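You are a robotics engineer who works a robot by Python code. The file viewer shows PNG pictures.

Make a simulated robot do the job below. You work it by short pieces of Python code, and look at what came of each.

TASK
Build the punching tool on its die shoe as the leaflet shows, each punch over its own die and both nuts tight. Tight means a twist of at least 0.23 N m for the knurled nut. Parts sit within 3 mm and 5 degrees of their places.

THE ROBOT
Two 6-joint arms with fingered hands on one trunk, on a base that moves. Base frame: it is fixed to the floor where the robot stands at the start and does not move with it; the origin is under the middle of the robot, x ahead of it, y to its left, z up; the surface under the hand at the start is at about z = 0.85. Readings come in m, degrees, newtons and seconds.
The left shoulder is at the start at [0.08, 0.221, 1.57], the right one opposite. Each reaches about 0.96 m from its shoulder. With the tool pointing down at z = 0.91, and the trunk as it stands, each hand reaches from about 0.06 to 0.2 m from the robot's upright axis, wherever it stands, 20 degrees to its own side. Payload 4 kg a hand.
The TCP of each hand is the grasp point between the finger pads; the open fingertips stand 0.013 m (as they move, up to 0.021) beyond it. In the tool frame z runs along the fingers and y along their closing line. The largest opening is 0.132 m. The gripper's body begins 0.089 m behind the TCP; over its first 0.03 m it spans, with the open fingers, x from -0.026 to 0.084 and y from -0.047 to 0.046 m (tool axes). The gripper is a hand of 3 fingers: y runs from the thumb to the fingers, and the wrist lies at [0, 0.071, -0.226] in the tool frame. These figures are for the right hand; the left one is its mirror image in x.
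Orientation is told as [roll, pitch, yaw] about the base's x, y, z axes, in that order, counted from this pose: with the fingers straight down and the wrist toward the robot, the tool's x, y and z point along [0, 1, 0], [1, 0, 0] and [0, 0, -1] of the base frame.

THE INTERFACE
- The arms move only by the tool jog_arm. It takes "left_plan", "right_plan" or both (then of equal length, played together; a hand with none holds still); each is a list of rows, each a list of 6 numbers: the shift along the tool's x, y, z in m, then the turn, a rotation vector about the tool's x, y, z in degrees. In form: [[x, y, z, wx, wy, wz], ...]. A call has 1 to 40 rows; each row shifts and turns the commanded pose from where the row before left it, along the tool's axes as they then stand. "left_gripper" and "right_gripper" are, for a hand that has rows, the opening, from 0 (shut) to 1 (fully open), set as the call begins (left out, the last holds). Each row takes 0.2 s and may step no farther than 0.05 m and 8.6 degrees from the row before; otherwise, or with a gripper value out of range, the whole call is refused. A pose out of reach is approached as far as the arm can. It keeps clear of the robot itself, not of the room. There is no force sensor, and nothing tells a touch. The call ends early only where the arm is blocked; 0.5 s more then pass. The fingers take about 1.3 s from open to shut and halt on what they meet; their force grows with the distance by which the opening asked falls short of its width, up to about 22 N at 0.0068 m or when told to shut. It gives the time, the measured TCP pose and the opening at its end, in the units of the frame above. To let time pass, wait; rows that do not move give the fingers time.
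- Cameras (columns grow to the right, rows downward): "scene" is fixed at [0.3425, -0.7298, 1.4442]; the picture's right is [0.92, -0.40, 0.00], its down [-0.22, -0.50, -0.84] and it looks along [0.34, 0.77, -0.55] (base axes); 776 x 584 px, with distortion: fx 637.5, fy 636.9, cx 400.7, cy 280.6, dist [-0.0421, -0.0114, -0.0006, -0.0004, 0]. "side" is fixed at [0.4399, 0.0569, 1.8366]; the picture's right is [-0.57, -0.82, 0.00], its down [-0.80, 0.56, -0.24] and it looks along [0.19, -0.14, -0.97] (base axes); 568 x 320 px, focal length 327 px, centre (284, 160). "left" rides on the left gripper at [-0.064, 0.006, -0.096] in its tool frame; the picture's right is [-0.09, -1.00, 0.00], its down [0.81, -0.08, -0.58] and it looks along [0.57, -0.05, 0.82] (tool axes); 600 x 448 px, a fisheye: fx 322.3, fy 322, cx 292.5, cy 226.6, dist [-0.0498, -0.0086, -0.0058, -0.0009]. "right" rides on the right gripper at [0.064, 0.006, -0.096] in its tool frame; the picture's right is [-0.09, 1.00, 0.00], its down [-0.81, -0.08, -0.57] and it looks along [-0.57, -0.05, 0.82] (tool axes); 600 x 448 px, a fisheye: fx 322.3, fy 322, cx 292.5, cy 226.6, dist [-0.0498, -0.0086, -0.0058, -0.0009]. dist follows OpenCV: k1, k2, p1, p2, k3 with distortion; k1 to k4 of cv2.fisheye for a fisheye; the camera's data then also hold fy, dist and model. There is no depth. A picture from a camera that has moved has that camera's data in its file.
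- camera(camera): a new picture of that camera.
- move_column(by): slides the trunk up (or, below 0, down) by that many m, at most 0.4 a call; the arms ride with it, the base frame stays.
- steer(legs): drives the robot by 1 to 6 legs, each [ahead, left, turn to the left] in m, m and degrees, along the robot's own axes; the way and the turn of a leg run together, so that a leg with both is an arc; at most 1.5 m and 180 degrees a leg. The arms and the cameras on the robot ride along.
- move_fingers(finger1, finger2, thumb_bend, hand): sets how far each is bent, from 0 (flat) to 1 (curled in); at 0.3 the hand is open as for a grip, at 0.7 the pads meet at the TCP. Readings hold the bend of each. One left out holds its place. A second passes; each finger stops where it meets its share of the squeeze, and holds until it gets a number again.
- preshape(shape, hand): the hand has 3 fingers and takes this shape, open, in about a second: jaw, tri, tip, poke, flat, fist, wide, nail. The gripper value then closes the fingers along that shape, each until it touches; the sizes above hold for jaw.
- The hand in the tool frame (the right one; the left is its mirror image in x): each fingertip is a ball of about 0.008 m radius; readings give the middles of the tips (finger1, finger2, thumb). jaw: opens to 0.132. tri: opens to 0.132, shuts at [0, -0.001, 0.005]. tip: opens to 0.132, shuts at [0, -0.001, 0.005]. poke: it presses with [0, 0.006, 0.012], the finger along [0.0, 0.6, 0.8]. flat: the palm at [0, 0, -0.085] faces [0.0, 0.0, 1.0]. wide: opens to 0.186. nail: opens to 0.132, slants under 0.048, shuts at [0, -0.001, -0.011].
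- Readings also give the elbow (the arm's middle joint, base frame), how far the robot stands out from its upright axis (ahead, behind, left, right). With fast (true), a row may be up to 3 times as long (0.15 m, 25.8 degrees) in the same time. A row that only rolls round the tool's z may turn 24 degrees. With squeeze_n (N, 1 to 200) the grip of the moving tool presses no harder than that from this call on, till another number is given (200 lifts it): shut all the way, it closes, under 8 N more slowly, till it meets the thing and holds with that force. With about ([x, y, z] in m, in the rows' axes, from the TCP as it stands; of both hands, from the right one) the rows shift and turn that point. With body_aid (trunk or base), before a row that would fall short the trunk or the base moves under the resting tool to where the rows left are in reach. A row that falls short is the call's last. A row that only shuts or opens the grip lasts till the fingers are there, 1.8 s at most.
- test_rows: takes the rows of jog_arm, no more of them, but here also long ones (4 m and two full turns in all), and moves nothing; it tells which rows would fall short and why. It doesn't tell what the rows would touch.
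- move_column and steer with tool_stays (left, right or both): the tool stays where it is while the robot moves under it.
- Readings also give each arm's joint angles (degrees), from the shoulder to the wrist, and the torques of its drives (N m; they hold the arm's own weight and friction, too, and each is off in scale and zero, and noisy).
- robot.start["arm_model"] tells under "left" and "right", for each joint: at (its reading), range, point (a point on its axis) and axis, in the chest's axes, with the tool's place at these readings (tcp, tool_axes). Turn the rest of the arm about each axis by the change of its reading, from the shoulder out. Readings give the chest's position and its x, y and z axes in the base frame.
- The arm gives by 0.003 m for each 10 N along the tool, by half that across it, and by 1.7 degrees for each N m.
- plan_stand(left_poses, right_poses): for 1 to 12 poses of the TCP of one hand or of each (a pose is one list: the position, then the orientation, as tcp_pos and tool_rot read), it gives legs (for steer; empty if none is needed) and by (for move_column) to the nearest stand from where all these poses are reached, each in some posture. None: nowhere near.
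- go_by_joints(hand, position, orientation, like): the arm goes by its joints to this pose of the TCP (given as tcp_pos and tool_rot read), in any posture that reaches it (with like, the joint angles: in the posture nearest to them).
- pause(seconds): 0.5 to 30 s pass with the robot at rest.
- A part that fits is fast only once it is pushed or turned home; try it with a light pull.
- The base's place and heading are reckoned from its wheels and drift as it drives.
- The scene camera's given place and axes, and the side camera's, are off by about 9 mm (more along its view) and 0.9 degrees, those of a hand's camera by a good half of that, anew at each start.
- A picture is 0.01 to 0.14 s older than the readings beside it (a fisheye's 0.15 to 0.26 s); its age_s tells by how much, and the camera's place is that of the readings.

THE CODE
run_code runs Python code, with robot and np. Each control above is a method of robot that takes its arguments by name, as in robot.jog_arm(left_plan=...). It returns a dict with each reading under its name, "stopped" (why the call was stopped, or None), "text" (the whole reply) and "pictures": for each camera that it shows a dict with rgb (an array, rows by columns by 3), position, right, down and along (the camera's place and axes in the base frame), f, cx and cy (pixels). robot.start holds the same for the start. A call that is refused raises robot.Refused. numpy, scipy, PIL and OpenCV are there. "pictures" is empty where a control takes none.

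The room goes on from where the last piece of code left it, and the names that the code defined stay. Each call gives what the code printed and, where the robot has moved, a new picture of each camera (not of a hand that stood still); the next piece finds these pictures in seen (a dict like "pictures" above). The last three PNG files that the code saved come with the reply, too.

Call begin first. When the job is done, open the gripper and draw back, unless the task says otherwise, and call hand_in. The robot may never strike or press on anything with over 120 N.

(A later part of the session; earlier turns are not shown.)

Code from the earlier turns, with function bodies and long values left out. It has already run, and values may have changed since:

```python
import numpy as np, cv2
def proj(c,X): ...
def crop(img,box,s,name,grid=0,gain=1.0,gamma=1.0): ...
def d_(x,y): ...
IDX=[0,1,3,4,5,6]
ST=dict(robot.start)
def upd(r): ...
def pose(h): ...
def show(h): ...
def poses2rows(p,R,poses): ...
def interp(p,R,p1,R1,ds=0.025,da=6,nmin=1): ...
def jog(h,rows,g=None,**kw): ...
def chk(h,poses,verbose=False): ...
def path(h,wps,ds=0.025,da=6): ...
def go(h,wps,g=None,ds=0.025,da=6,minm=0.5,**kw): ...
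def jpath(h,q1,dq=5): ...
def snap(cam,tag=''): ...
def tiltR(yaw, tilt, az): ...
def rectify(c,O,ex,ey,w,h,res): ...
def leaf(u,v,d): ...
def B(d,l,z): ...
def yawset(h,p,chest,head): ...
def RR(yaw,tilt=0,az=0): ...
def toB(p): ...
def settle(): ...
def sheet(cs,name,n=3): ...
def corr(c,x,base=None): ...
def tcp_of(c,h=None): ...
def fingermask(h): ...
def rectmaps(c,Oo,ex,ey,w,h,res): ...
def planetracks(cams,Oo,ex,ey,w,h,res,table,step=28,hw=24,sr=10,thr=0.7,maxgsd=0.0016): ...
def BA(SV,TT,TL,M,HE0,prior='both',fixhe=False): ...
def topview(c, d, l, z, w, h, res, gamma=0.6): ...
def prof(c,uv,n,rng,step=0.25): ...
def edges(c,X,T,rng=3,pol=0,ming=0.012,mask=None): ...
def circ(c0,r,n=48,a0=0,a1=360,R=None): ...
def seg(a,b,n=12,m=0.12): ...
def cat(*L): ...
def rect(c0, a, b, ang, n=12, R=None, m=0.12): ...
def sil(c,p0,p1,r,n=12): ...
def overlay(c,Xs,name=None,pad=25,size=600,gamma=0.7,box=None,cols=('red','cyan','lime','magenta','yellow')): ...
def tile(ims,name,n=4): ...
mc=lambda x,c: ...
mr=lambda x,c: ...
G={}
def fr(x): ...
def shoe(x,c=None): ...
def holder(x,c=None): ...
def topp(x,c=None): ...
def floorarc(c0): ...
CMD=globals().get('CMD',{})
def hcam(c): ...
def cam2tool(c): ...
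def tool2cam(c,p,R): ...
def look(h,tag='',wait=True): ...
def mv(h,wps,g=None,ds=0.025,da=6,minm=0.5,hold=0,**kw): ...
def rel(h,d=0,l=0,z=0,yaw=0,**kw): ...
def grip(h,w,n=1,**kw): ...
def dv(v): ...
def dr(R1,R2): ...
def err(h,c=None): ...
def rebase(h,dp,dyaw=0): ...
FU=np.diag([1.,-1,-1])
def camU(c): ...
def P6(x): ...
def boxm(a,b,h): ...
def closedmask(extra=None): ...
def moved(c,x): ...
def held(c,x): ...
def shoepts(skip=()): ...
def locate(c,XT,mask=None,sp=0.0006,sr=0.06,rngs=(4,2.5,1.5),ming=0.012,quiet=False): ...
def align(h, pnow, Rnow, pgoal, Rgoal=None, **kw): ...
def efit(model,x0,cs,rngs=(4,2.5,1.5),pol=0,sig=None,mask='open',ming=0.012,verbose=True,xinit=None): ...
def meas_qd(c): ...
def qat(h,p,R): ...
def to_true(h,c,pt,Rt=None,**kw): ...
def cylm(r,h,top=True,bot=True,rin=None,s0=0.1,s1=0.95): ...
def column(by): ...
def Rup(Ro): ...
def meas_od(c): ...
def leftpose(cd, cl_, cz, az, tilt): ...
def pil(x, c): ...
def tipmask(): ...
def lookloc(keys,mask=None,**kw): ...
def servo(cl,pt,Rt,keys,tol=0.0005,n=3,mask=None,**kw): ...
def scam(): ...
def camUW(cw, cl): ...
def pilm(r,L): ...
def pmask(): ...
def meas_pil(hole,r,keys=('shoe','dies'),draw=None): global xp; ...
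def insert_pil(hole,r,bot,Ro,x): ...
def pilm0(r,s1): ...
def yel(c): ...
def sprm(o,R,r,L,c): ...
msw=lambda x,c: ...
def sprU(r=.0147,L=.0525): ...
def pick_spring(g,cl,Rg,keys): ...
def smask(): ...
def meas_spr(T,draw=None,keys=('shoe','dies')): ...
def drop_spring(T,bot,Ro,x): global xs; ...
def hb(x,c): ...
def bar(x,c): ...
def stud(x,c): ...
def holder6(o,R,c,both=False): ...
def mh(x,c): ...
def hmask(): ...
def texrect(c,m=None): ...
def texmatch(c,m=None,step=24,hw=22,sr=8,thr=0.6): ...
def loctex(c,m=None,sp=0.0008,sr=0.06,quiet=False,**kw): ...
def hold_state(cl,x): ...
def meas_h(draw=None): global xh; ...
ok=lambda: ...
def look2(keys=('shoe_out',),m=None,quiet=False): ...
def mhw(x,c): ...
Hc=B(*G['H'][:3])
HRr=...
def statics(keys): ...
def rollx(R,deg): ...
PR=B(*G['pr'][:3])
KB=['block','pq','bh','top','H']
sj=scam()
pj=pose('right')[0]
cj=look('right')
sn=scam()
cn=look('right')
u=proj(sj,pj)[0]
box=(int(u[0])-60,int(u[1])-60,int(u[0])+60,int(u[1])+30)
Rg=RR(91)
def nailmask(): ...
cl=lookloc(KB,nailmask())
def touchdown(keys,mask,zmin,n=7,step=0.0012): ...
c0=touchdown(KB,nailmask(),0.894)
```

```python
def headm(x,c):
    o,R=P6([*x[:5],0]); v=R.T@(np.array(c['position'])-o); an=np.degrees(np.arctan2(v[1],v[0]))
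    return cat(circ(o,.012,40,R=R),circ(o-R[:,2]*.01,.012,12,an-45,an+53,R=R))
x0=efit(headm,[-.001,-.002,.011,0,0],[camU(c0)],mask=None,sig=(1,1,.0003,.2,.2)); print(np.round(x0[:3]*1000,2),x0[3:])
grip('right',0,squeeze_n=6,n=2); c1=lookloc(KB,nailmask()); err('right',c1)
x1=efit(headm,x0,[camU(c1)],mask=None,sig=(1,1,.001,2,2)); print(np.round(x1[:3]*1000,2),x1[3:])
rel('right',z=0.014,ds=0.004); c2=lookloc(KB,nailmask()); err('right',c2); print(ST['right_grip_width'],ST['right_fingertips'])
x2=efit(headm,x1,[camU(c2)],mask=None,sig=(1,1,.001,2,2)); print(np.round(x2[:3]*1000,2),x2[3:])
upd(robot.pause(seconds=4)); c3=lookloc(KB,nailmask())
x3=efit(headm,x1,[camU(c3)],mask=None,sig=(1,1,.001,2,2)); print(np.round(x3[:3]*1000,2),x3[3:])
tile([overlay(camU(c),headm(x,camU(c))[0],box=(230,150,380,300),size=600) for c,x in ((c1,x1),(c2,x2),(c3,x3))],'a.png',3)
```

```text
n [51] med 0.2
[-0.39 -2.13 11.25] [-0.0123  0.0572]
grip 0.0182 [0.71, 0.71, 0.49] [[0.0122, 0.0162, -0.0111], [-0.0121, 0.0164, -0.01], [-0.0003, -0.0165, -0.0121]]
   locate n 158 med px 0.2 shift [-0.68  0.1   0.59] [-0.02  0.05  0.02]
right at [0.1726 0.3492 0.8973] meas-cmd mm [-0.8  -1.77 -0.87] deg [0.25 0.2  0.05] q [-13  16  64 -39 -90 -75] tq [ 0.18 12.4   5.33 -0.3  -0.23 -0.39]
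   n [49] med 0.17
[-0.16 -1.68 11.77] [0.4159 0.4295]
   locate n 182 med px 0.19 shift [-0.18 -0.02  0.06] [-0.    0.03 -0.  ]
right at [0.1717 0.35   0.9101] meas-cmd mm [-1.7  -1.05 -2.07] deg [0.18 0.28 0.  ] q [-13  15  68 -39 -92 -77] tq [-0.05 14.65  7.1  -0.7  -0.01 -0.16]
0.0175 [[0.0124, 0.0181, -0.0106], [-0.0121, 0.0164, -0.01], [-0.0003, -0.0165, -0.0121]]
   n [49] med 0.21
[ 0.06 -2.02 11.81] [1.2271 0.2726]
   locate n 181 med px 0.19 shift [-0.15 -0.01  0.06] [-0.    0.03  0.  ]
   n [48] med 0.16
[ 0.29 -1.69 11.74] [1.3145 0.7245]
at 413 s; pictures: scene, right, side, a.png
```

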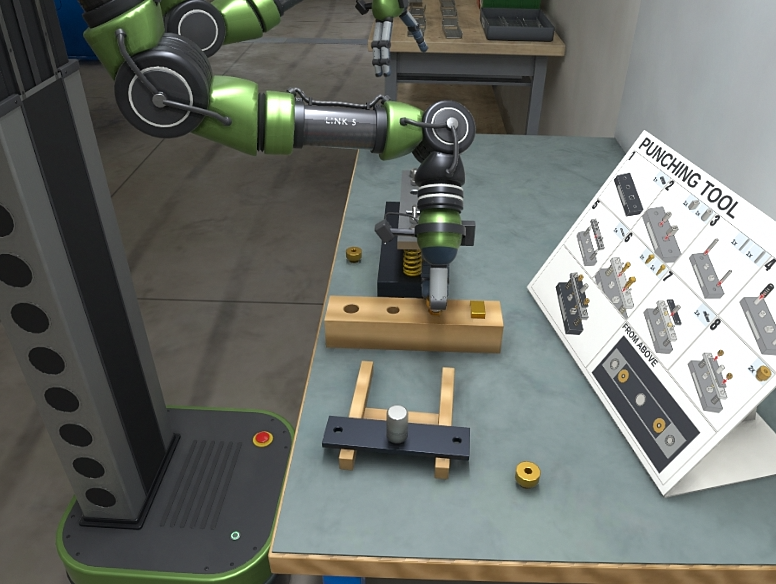

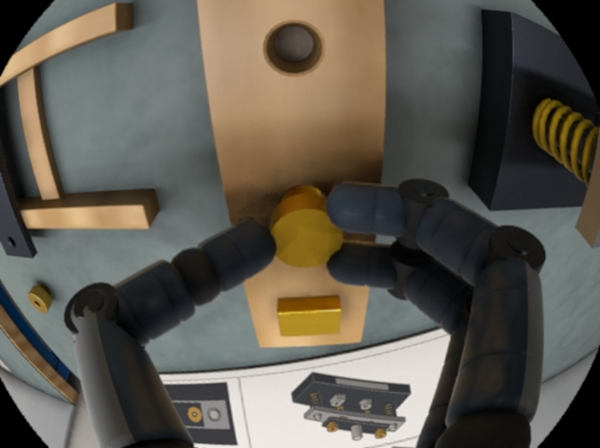

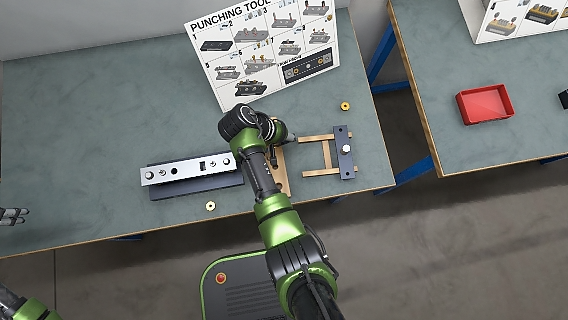

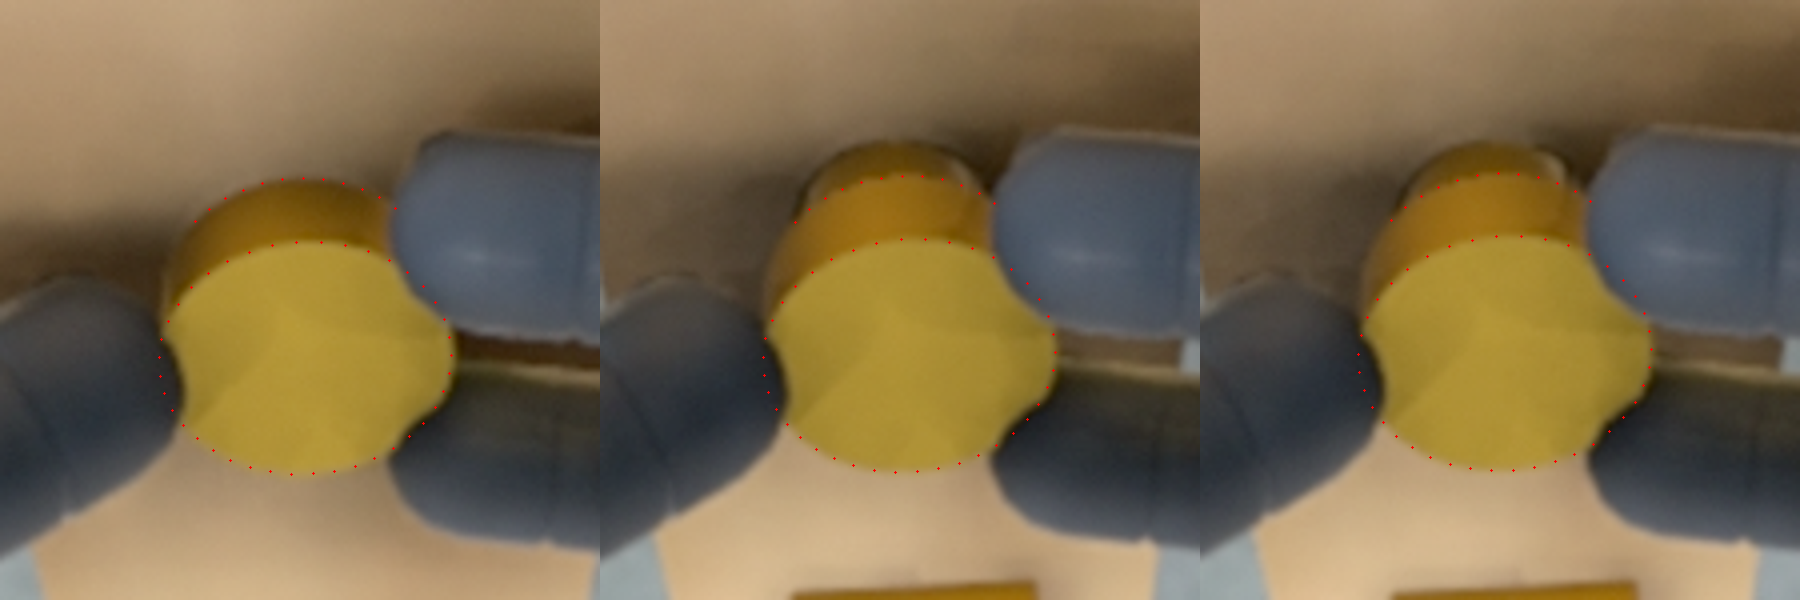

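```python
rel('right',z=0.055,ds=0.007); c2=lookloc(KB,nailmask()); err('right',c2); print(ST['right_grip_width'])
x2=efit(headm,x3,[camU(c2)],mask=None,sig=(1,1,.001,2,2)); print(np.round(x2[:3]*1000,2),x2[3:])
sc=scam(); o,Ro=held(c2,[*x2,0])
tile([overlay(camU(c2),headm(x2,camU(c2))[0],box=(230,130,380,280),size=800),overlay(sc,[np.array([o-Ro[:,2]*z for z in np.arange(0,.061,.005)])],size=800,pad=15)],'a.png')
```

```text
locate n 210 med px 0.17 shift [-0.04 -0.56 -0.43] [-0.03  0.03 -0.01]
right at [0.1725 0.3498 0.9659] meas-cmd mm [-0.95 -1.23 -1.26] deg [0.15 0.24 0.02] q [-13  14  79 -40 -99 -83] tq [-0.1  14.53  7.43 -0.52 -0.03 -0.07]
0.0165
   n [43] med 0.16
[ 0.11 -1.59 11.41] [1.5019 0.8762]
at 416 s; pictures: scene, right, side, a.png
```

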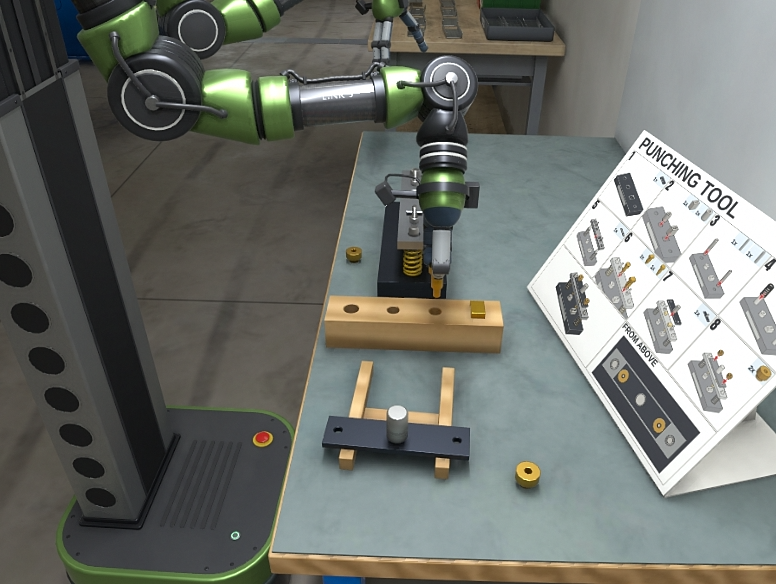

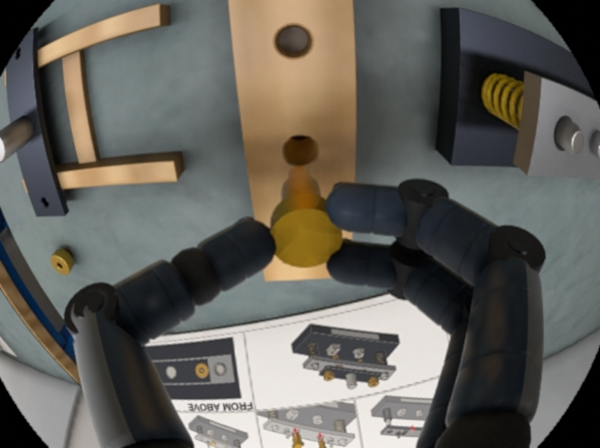

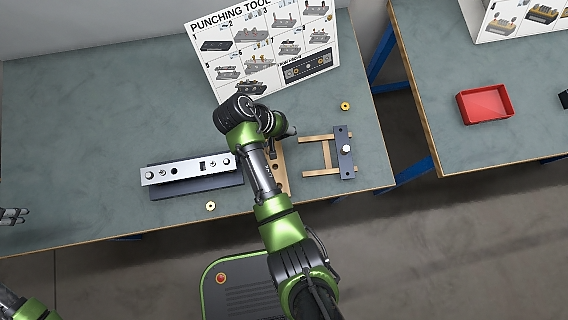

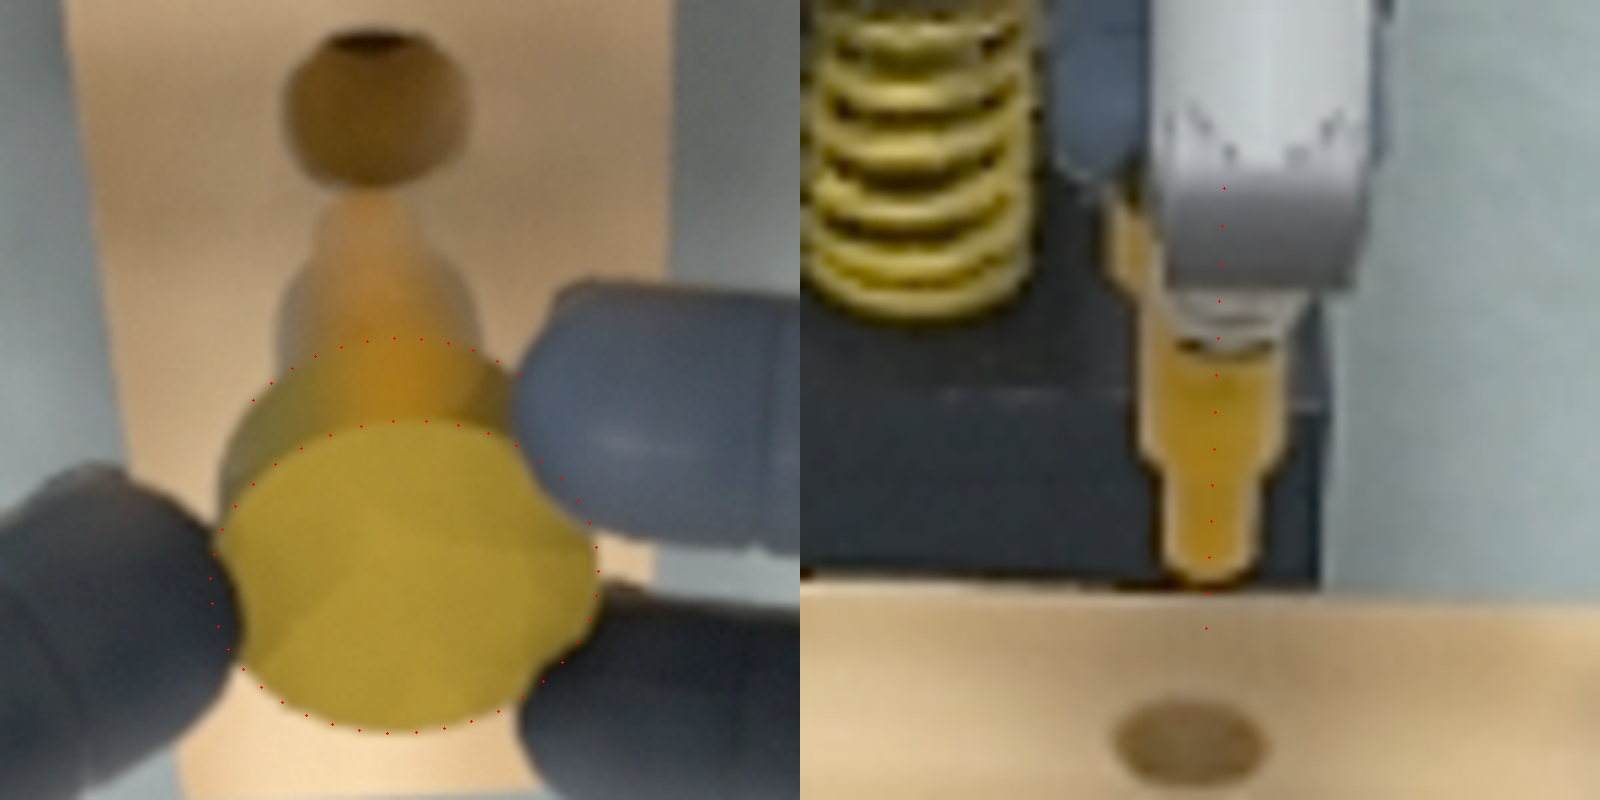

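```python
def punchm(x,c):
    o,R=P6([*x[:5],0]); a=R[:,2]; v=R.T@(np.array(c['position'])-o); an=np.degrees(np.arctan2(v[1],v[0]))
    if c['cam']=='right':
        return cat(circ(o,.012,40,R=R),circ(o-a*.01,.012,12,an-60,an+68,R=R),sil(c,o-a*.027,o-a*.034,.008,4),circ(o-a*.035,.008,10,an-75,an+90,R=R),circ(o-a*.05,.005,10,an-80,an+96,R=R))
    return cat(sil(c,o-a*.02,o-a*.033,.008,7),sil(c,o-a*.04,o-a*.049,.005,5),circ(o-a*.05,.005,4,an-30,an+50,R=R))
def nmask():
    m=np.ones((448,600),np.uint8); cv2.circle(m,(252,242),27,0,-1); cv2.circle(m,(351,207),27,0,-1); cv2.circle(m,(349,263),26,0,-1); return m
cA=[camU(c2),camUW(sc,c2)]
xr=efit(punchm,x2,cA,mask=[nmask(),None],sig=(1,1,.0005,2,2)); print(np.round(xr[:3]*1000,2),xr[3:])
ims=[overlay(c,punchm(xr,c)[0],size=600,pad=12) for c in cA]
Hr=Hc+HRr[:,0]*.04; Hq=Hc-HRr[:,0]*.04
mv('right',[(B(.172,.36,1.035),RR(105),0.015),(B(.16,.55,1.04),RR(160),0.02),(Hr+[0,0,.085],RR(178),0.02),(Hr+[0,0,.056],RR(178),0.01)],da=5)
def pumask(): 
    m=nailmask(); cv2.fillPoly(m,[np.array([(275,158),(325,158),(350,275),(265,275)])],0); return m
def meas_r(draw=None,fix=False):
    global xr
    cl=lookloc(['H','out'],pumask(),quiet=True); cs_=[camU(cl),camUW(scam(),cl)]
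    xr=efit(punchm,xr,cs_,rngs=(3,2,1.5),mask=[nmask(),None],sig=(.001,.001,.0004,1,.5),verbose=False)
    o,Ro=held(cl,[*xr,0]); sh=o-Ro[:,2]*.035
    print('inhand',np.round(xr[:3]*1000,2),np.round(xr[3:],2),'shoulder-hole',dv(sh-Hr),'tilt',dr(Ro,Rup(Ro))[:2],'tq',np.array(ST['right_joint torques'])[IDX],ST['right_grip_width'])
    if draw: tile([overlay(cc,[punchm(xr,cc)[0],circ((Hr-cam2tool(cl)[0])@cam2tool(cl)[1]@FU,.0095,24)[0]],size=800,pad=15,gamma=0.6) for cc in cs_],draw)
    return sh,Ro,cl
sh,Ro,cl=meas_r(); align('right',sh,Ro,Hr+[0,0,.02],Rup(Ro),ds=0.004); sh,Ro,cl=meas_r('b.png'); tile(ims,'a.png')
```

```text
n [49, 28] med 0.2
[ 0.18 -1.6  11.5 ] [1.7867 0.9191]
inhand [ 0.01 -1.79 11.45] [ 2.58 -0.22] shoulder-hole [-0.5  -0.64 32.97] tilt [-0.16 -2.54] tq [-0.39 14.67  7.88 -0.53  0.54 -0.18] 0.0169
inhand [-0.03 -1.78 11.4 ] [ 2.58 -0.91] shoulder-hole [ 0.66  0.06 20.3 ] tilt [-0.57 -0.13] tq [ 0.53 15.6   7.83 -0.43  0.41 -0.06] 0.0169
at 424 s; pictures: scene, right, side, b.png, a.png
```

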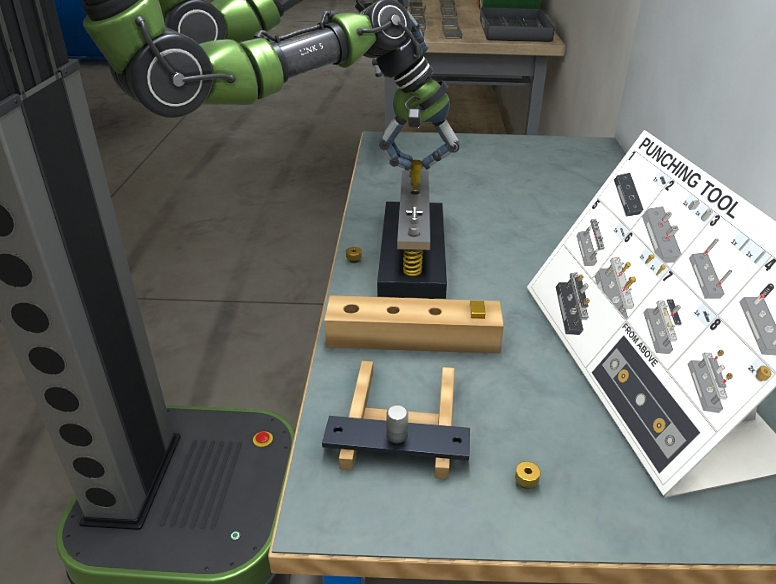

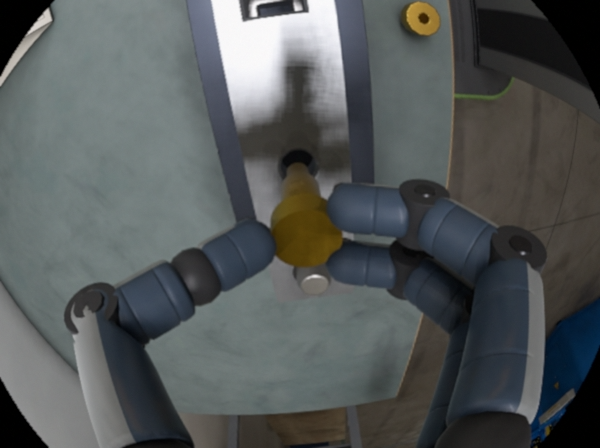

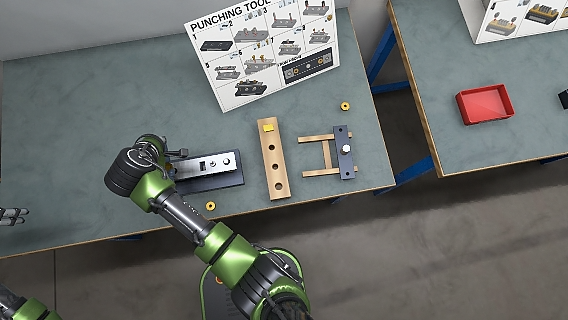

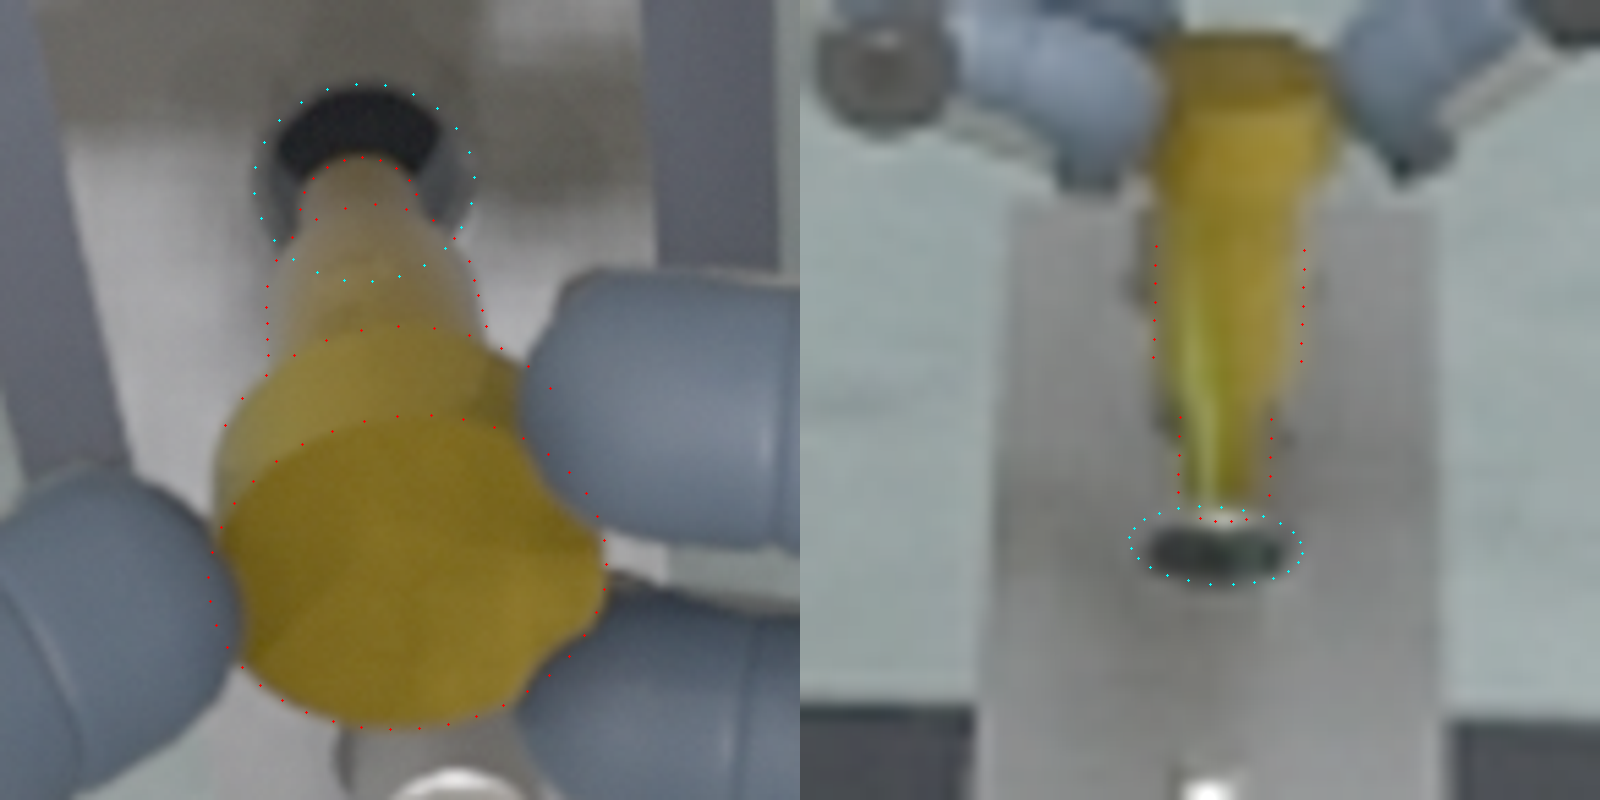

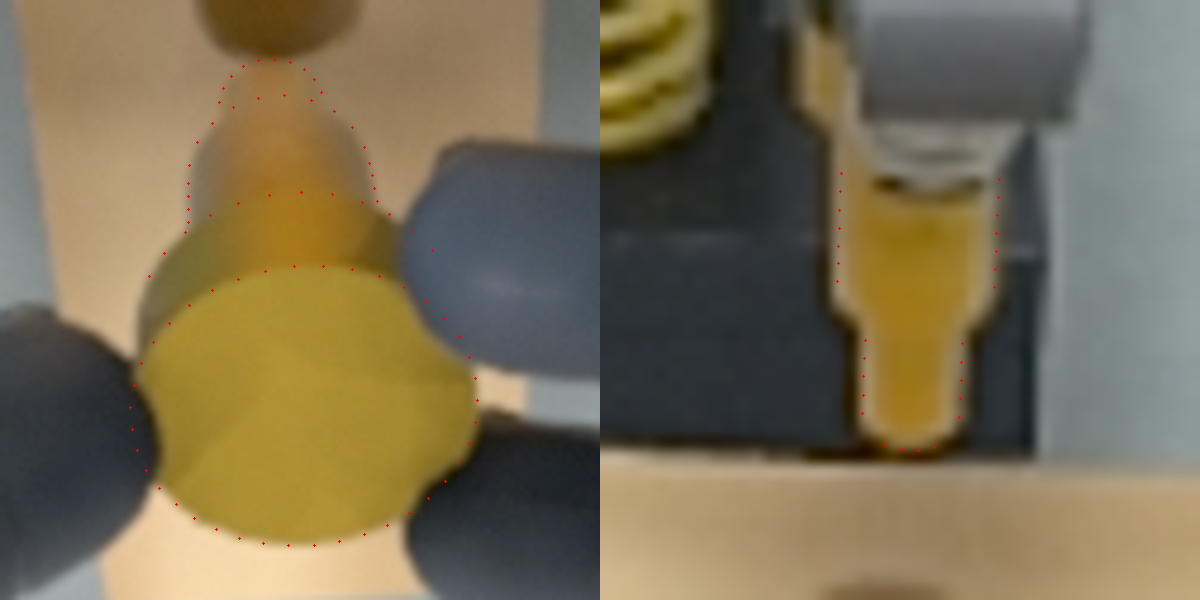

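```python
def meas_r(draw=None):
    global xr
    cl=lookloc(['H','out'],pumask(),quiet=True); cs_=[camU(cl),camUW(scam(),cl)]
    xr=efit(punchm,[*xr[:4],0.5],cs_,rngs=(3,2,1.5),mask=[nmask(),None],sig=(.001,.001,.0004,1,.1),verbose=False)
    o,Ro=held(cl,[*xr,0]); sh=o-Ro[:,2]*.035
    print('inhand',np.round(xr[:3]*1000,2),np.round(xr[3:],2),'shoulder-hole',dv(sh-Hr),'tilt',dr(Ro,Rup(Ro))[:2],'tq',np.array(ST['right_joint torques'])[IDX],ST['right_grip_width'])
    if draw: tile([overlay(cc,[punchm(xr,cc)[0],circ((Hr-cam2tool(cl)[0])@cam2tool(cl)[1]@FU,.0095,24)[0]],size=800,pad=15,gamma=0.6) for cc in cs_],draw)
    return sh,Ro,cl
sh,Ro,cl=meas_r(); align('right',sh,Ro,Hr+[0,0,.009],Rup(Ro),ds=0.003); sh,Ro,cl=meas_r()
for k in range(4):
    align('right',sh,Ro,np.r_[(Hr*.8+sh*.2)[:2],Hr[2]+.004-.0005*k],None,ds=0.003,hold=1); sh,Ro,cl=meas_r('a.png')
    if np.linalg.norm((sh-Hr)[:2])<0.0007: break
if np.linalg.norm((sh-Hr)[:2])<0.001:
    rel('right',z=Hr[2]-0.003-sh[2],ds=0.0015); sh,Ro,cl=meas_r('b.png')
```

```text
inhand [ 0.07 -1.8  11.33] [2.5  0.45] shoulder-hole [ 0.57  0.82 20.27] tilt [ 0.79 -0.11] tq [-0.28 14.92  7.98 -0.46  0.44 -0.17] 0.0169
inhand [-0.05 -1.71 11.03] [3.34 0.56] shoulder-hole [ 0.19 -0.48  9.12] tilt [ 0.18 -0.92] tq [-0.39 15.7   7.48 -0.44  0.52 -0.21] 0.0162
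inhand [ 0.09 -1.59 11.1 ] [2.68 0.48] shoulder-hole [-0.49  0.26  4.04] tilt [ 0.11 -0.22] tq [-0.36 15.11  7.7  -0.48  0.46 -0.08] 0.0162
inhand [ 0.   -1.54 11.1 ] [2.85 0.52] shoulder-hole [-0.61  0.19 -3.02] tilt [ 0.16 -0.41] tq [-0.21 13.89  8.58 -0.45  0.29 -0.08] 0.0162
at 429 s; pictures: scene, right, side, a.png, b.png
```

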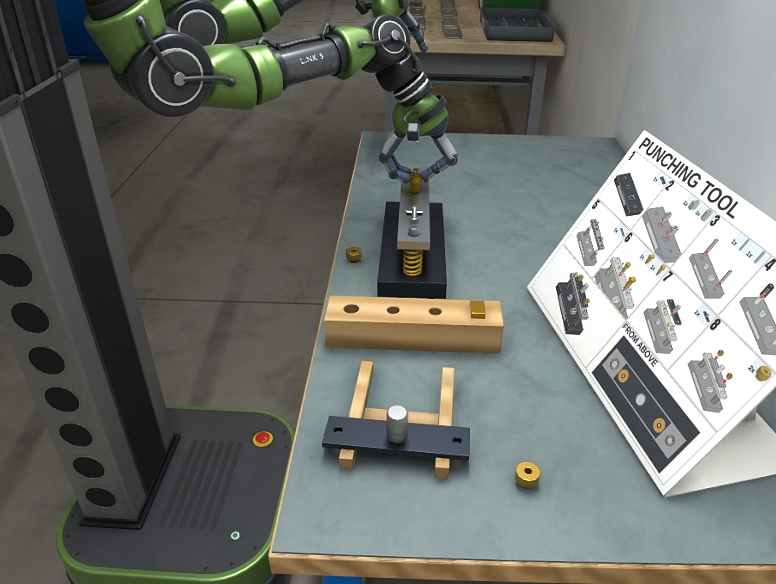

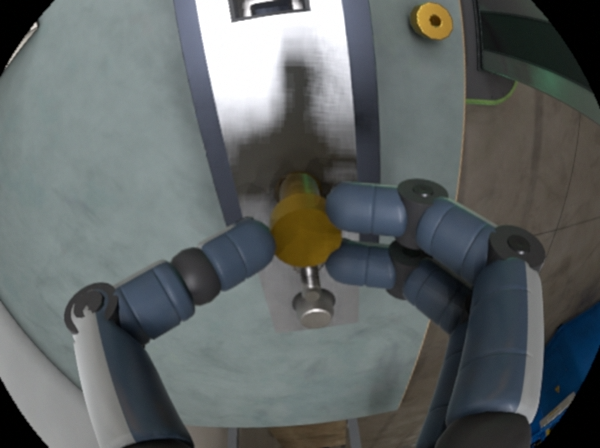

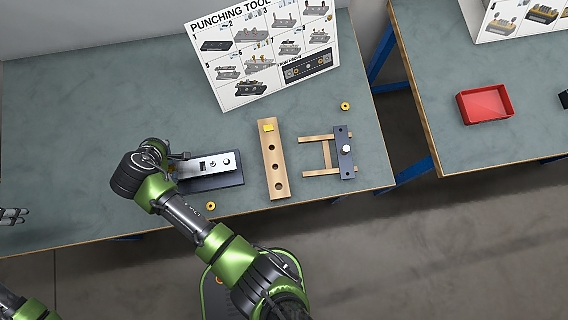

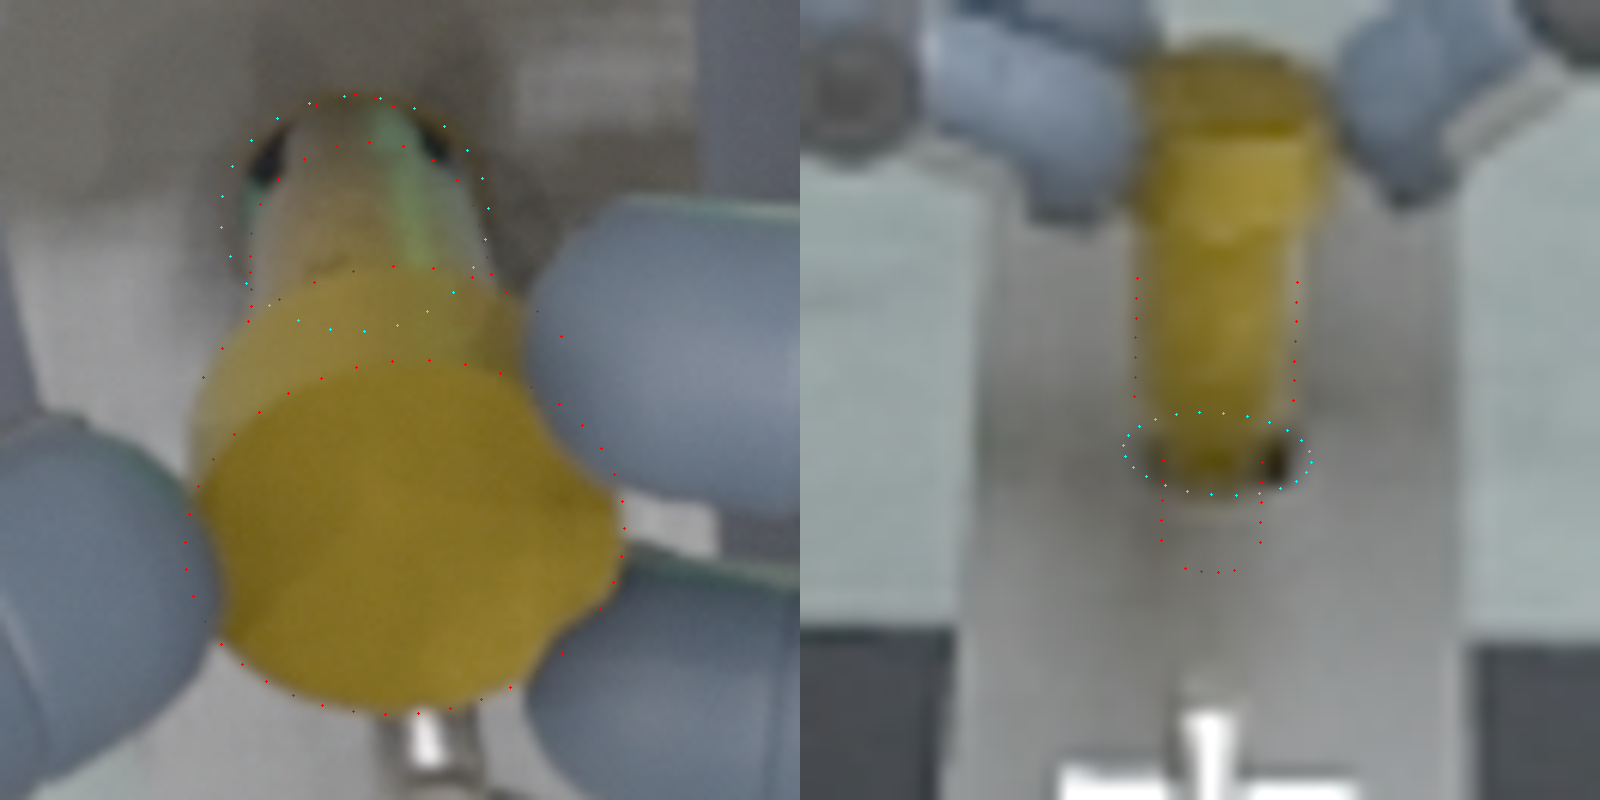

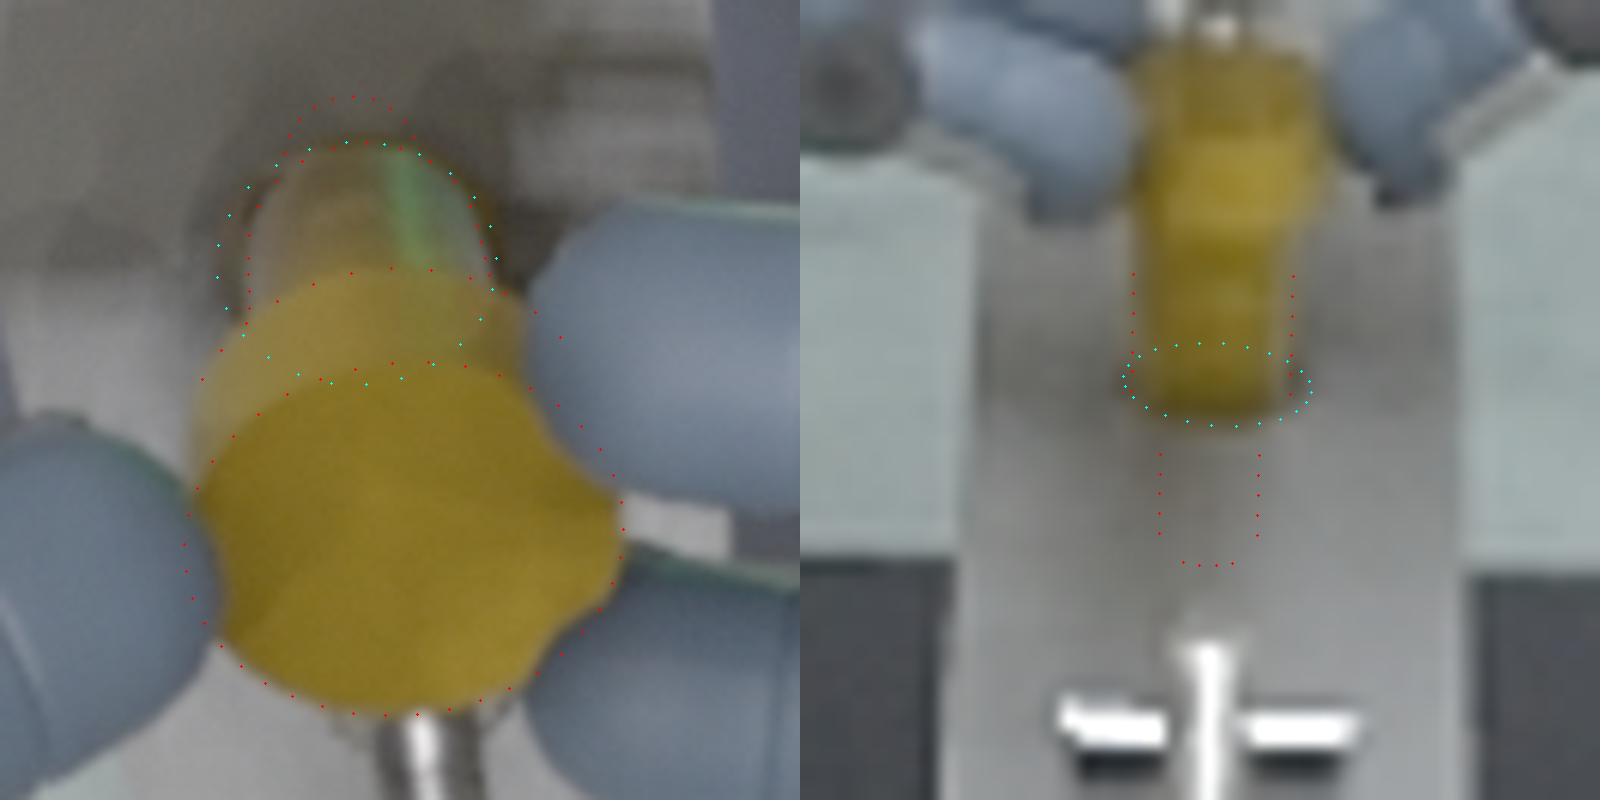

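```python
rel('right',d=0.0005,z=-0.010,ds=0.002); sh,Ro,cl=meas_r()
rel('right',z=Hr[2]-0.0228-sh[2],ds=0.0015); sh,Ro,cl=meas_r(); err('right',cl)
assert sh[2]<Hr[2]-0.02
grip('right',0.038,n=3); rel('right',z=0.07,ds=0.01); va=lookloc(['H','out'],nailmask()); sc=scam()
xa=efit(mc,[*toB(Hr)[:2],.960,.012],[va,sc],mask=[nailmask(),None],sig=(1,1,1,1e-5)); print(xa,toB(Hr))
tile([overlay(v,mc(xa,0)[0],size=700,pad=30) for v in (va,sc)],'a.png')
```

```text
inhand [ 0.13 -1.55 11.16] [2.59 0.49] shoulder-hole [  0.01  -0.02 -13.27] tilt [ 0.1  -0.19] tq [-1.23 15.41  7.68 -0.43  0.48 -0.2 ] 0.0162
inhand [ 0.27 -1.55 11.37] [1.77 0.5 ] shoulder-hole [ -0.12  -0.26 -22.62] tilt [0.17 0.62] tq [ 0.04 14.97  7.78 -0.49  0.46 -0.17] 0.0162
right at [0.1366 0.6319 0.9509] meas-cmd mm [-0.   -0.66  0.93] deg [ 0.35 -0.23 -0.28] q [ -41   16   74  -28  -64 -130] tq [ 0.04 14.97  7.78 -0.49  0.46 -0.17]
grip 0.0372 [0.63, 0.62, 0.48] [[0.0124, 0.0265, -0.0102], [-0.0124, 0.0267, -0.0096], [0.0004, -0.0276, -0.0121]]
   locate n 128 med px 0.24 shift [-0.23  0.51  0.25] [0.03 0.01 0.02]
   n [46, 44] med 0.19
[0.1354 0.6317 0.9594 0.012 ] [0.1353 0.6321 0.9499]
at 437 s; pictures: scene, right, side, a.png
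```

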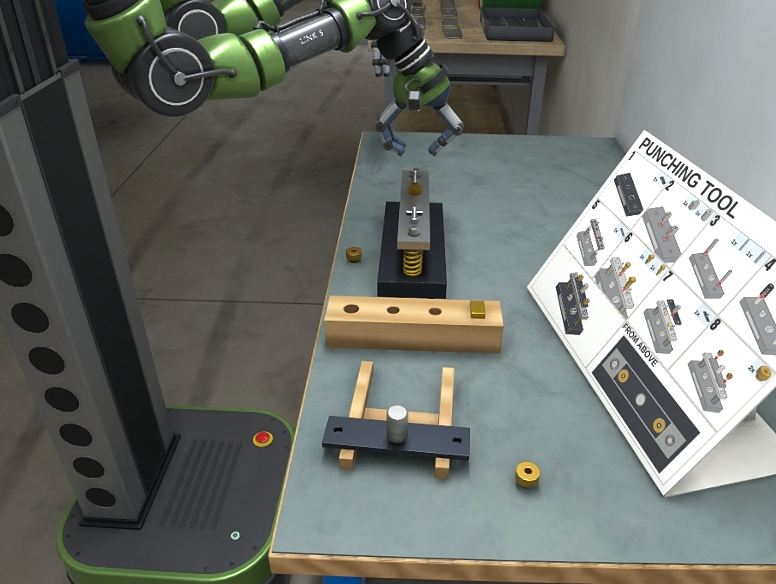

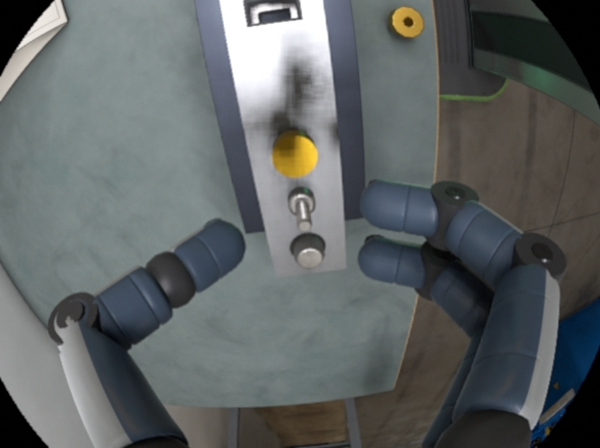

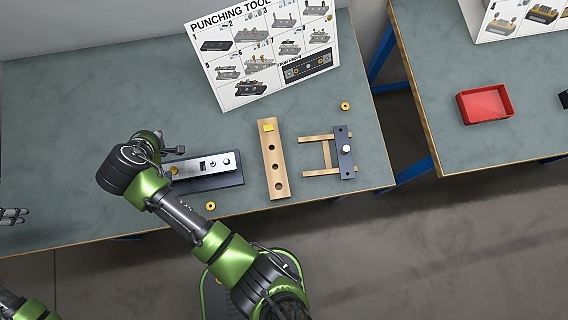

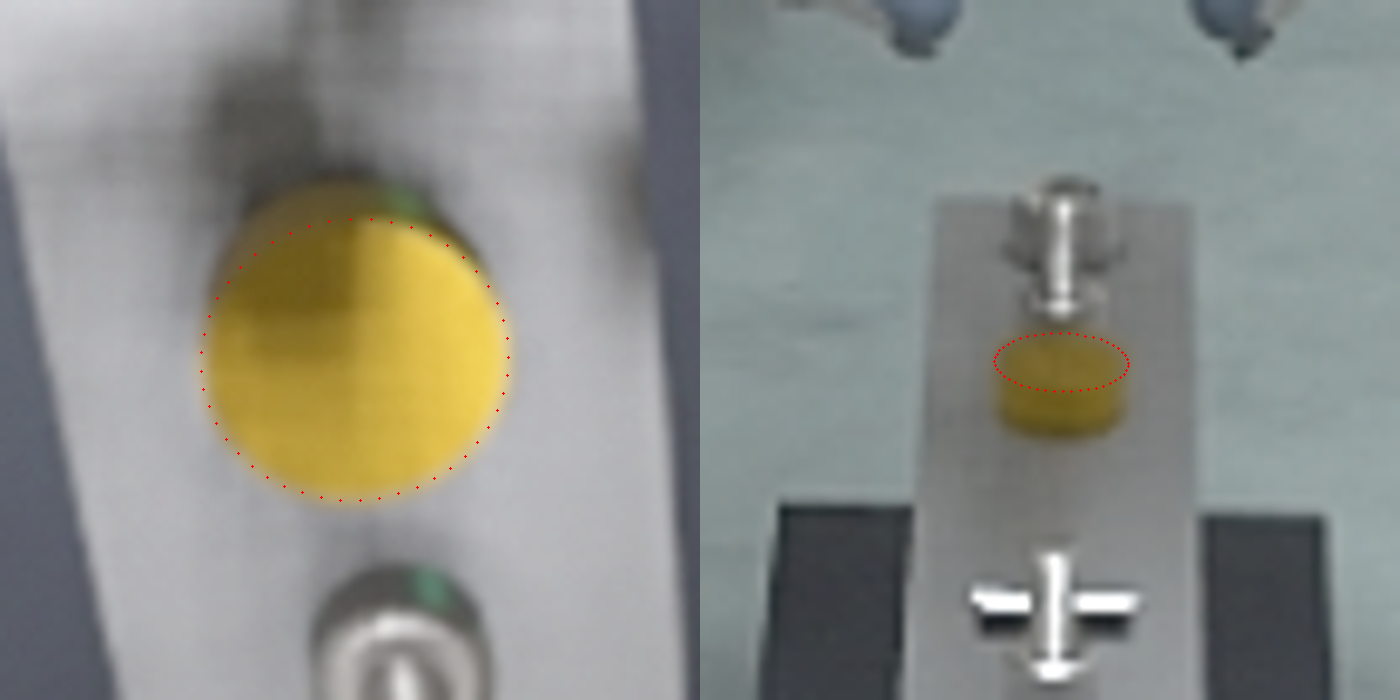

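```python
G['PRs']=xa
PQ=B(*G['pq'][:3]); Rg=RR(90.6); print(qat('right',PQ-[0,0,.012],Rg),qat('right',PQ+[0,0,.12],Rg))
KB=['block','bh','top','H']
mv('right',[(B(.17,.5,1.035),RR(135)),(PQ+[0,0,.09],Rg),(PQ+[0,0,.018],Rg,0.015)],g=0.04/0.132,ds=0.03)
cl=lookloc(KB,nailmask()); err('right',cl)
x=efit(mr,G['pq'],[cl],mask=None,sig=(1,1,1e-5,1,1,10)); print(x,G['pq'])
assert np.hypot(*(x-G['pq'])[:2])<0.002
def headq(x,c):
    o,R=P6(x); T=lambda *v:o+R@np.array(v)
    return cat(rect(o,.02,.03,0,12,R=R),seg(T(.01,-.015,-.01),T(.01,.015,-.01),10),seg(T(.01,.015,0),T(.01,.015,-.01),3,.25),seg(T(.01,-.015,0),T(.01,-.015,-.01),3,.25))
c0=servo(cl,B(x[0],x[1],.9020),Rg,KB,ds=0.006,tol=0.0005,n=4,mask=nailmask()); err('right',c0)
x0=efit(headq,[0,0,.0076,0,0,0],[camU(c0)],mask=None,sig=(1,1,.0003,.2,.2,2)); print(np.round(x0[:3]*1000,2),x0[3:])
overlay(camU(c0),headq(x0,0)[0],'a.png',box=(220,150,380,300),size=800)
```

```text
(array([-11,  30,  42, -39, -83, -70]), 0.0) (array([ -11,   24,   74,  -40, -103,  -87]), 0.0)
   locate n 47 med px 0.1 shift [-0.38 -0.53  0.21] [-0.01  0.02  0.01]
right at [0.2315 0.3493 0.9275] meas-cmd mm [-0.63 -2.37  0.21] deg [0.38 0.   0.05] q [-11  26  55 -39 -89 -76] tq [-0.75 17.13  8.06 -0.45  0.04 -0.24]
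   n [48] med 0.09
[0.2326 0.3517 0.9093 0.0199 0.0303 0.1533] [0.2321 0.3517 0.9093 0.02   0.0298 0.7617]
  servo [ 0.08  1.95 -0.55]
  servo [-0.52 -0.97 -0.33]
  servo [0.76 0.88 0.14]
  servo [-0.33 -0.79  0.27]
right at [0.2322 0.3509 0.9023] meas-cmd mm [-0.65 -1.29 -0.24] deg [0.19 0.12 0.03] q [-12  28  46 -40 -85 -72] tq [ 0.14 17.95  6.71 -0.59 -0.01 -0.22]
   n [63] med 0.25
[-0.04 -0.73  7.58] [-0.0073  0.0092 -0.5138]
at 447 s; pictures: scene, right, side, a.png
```

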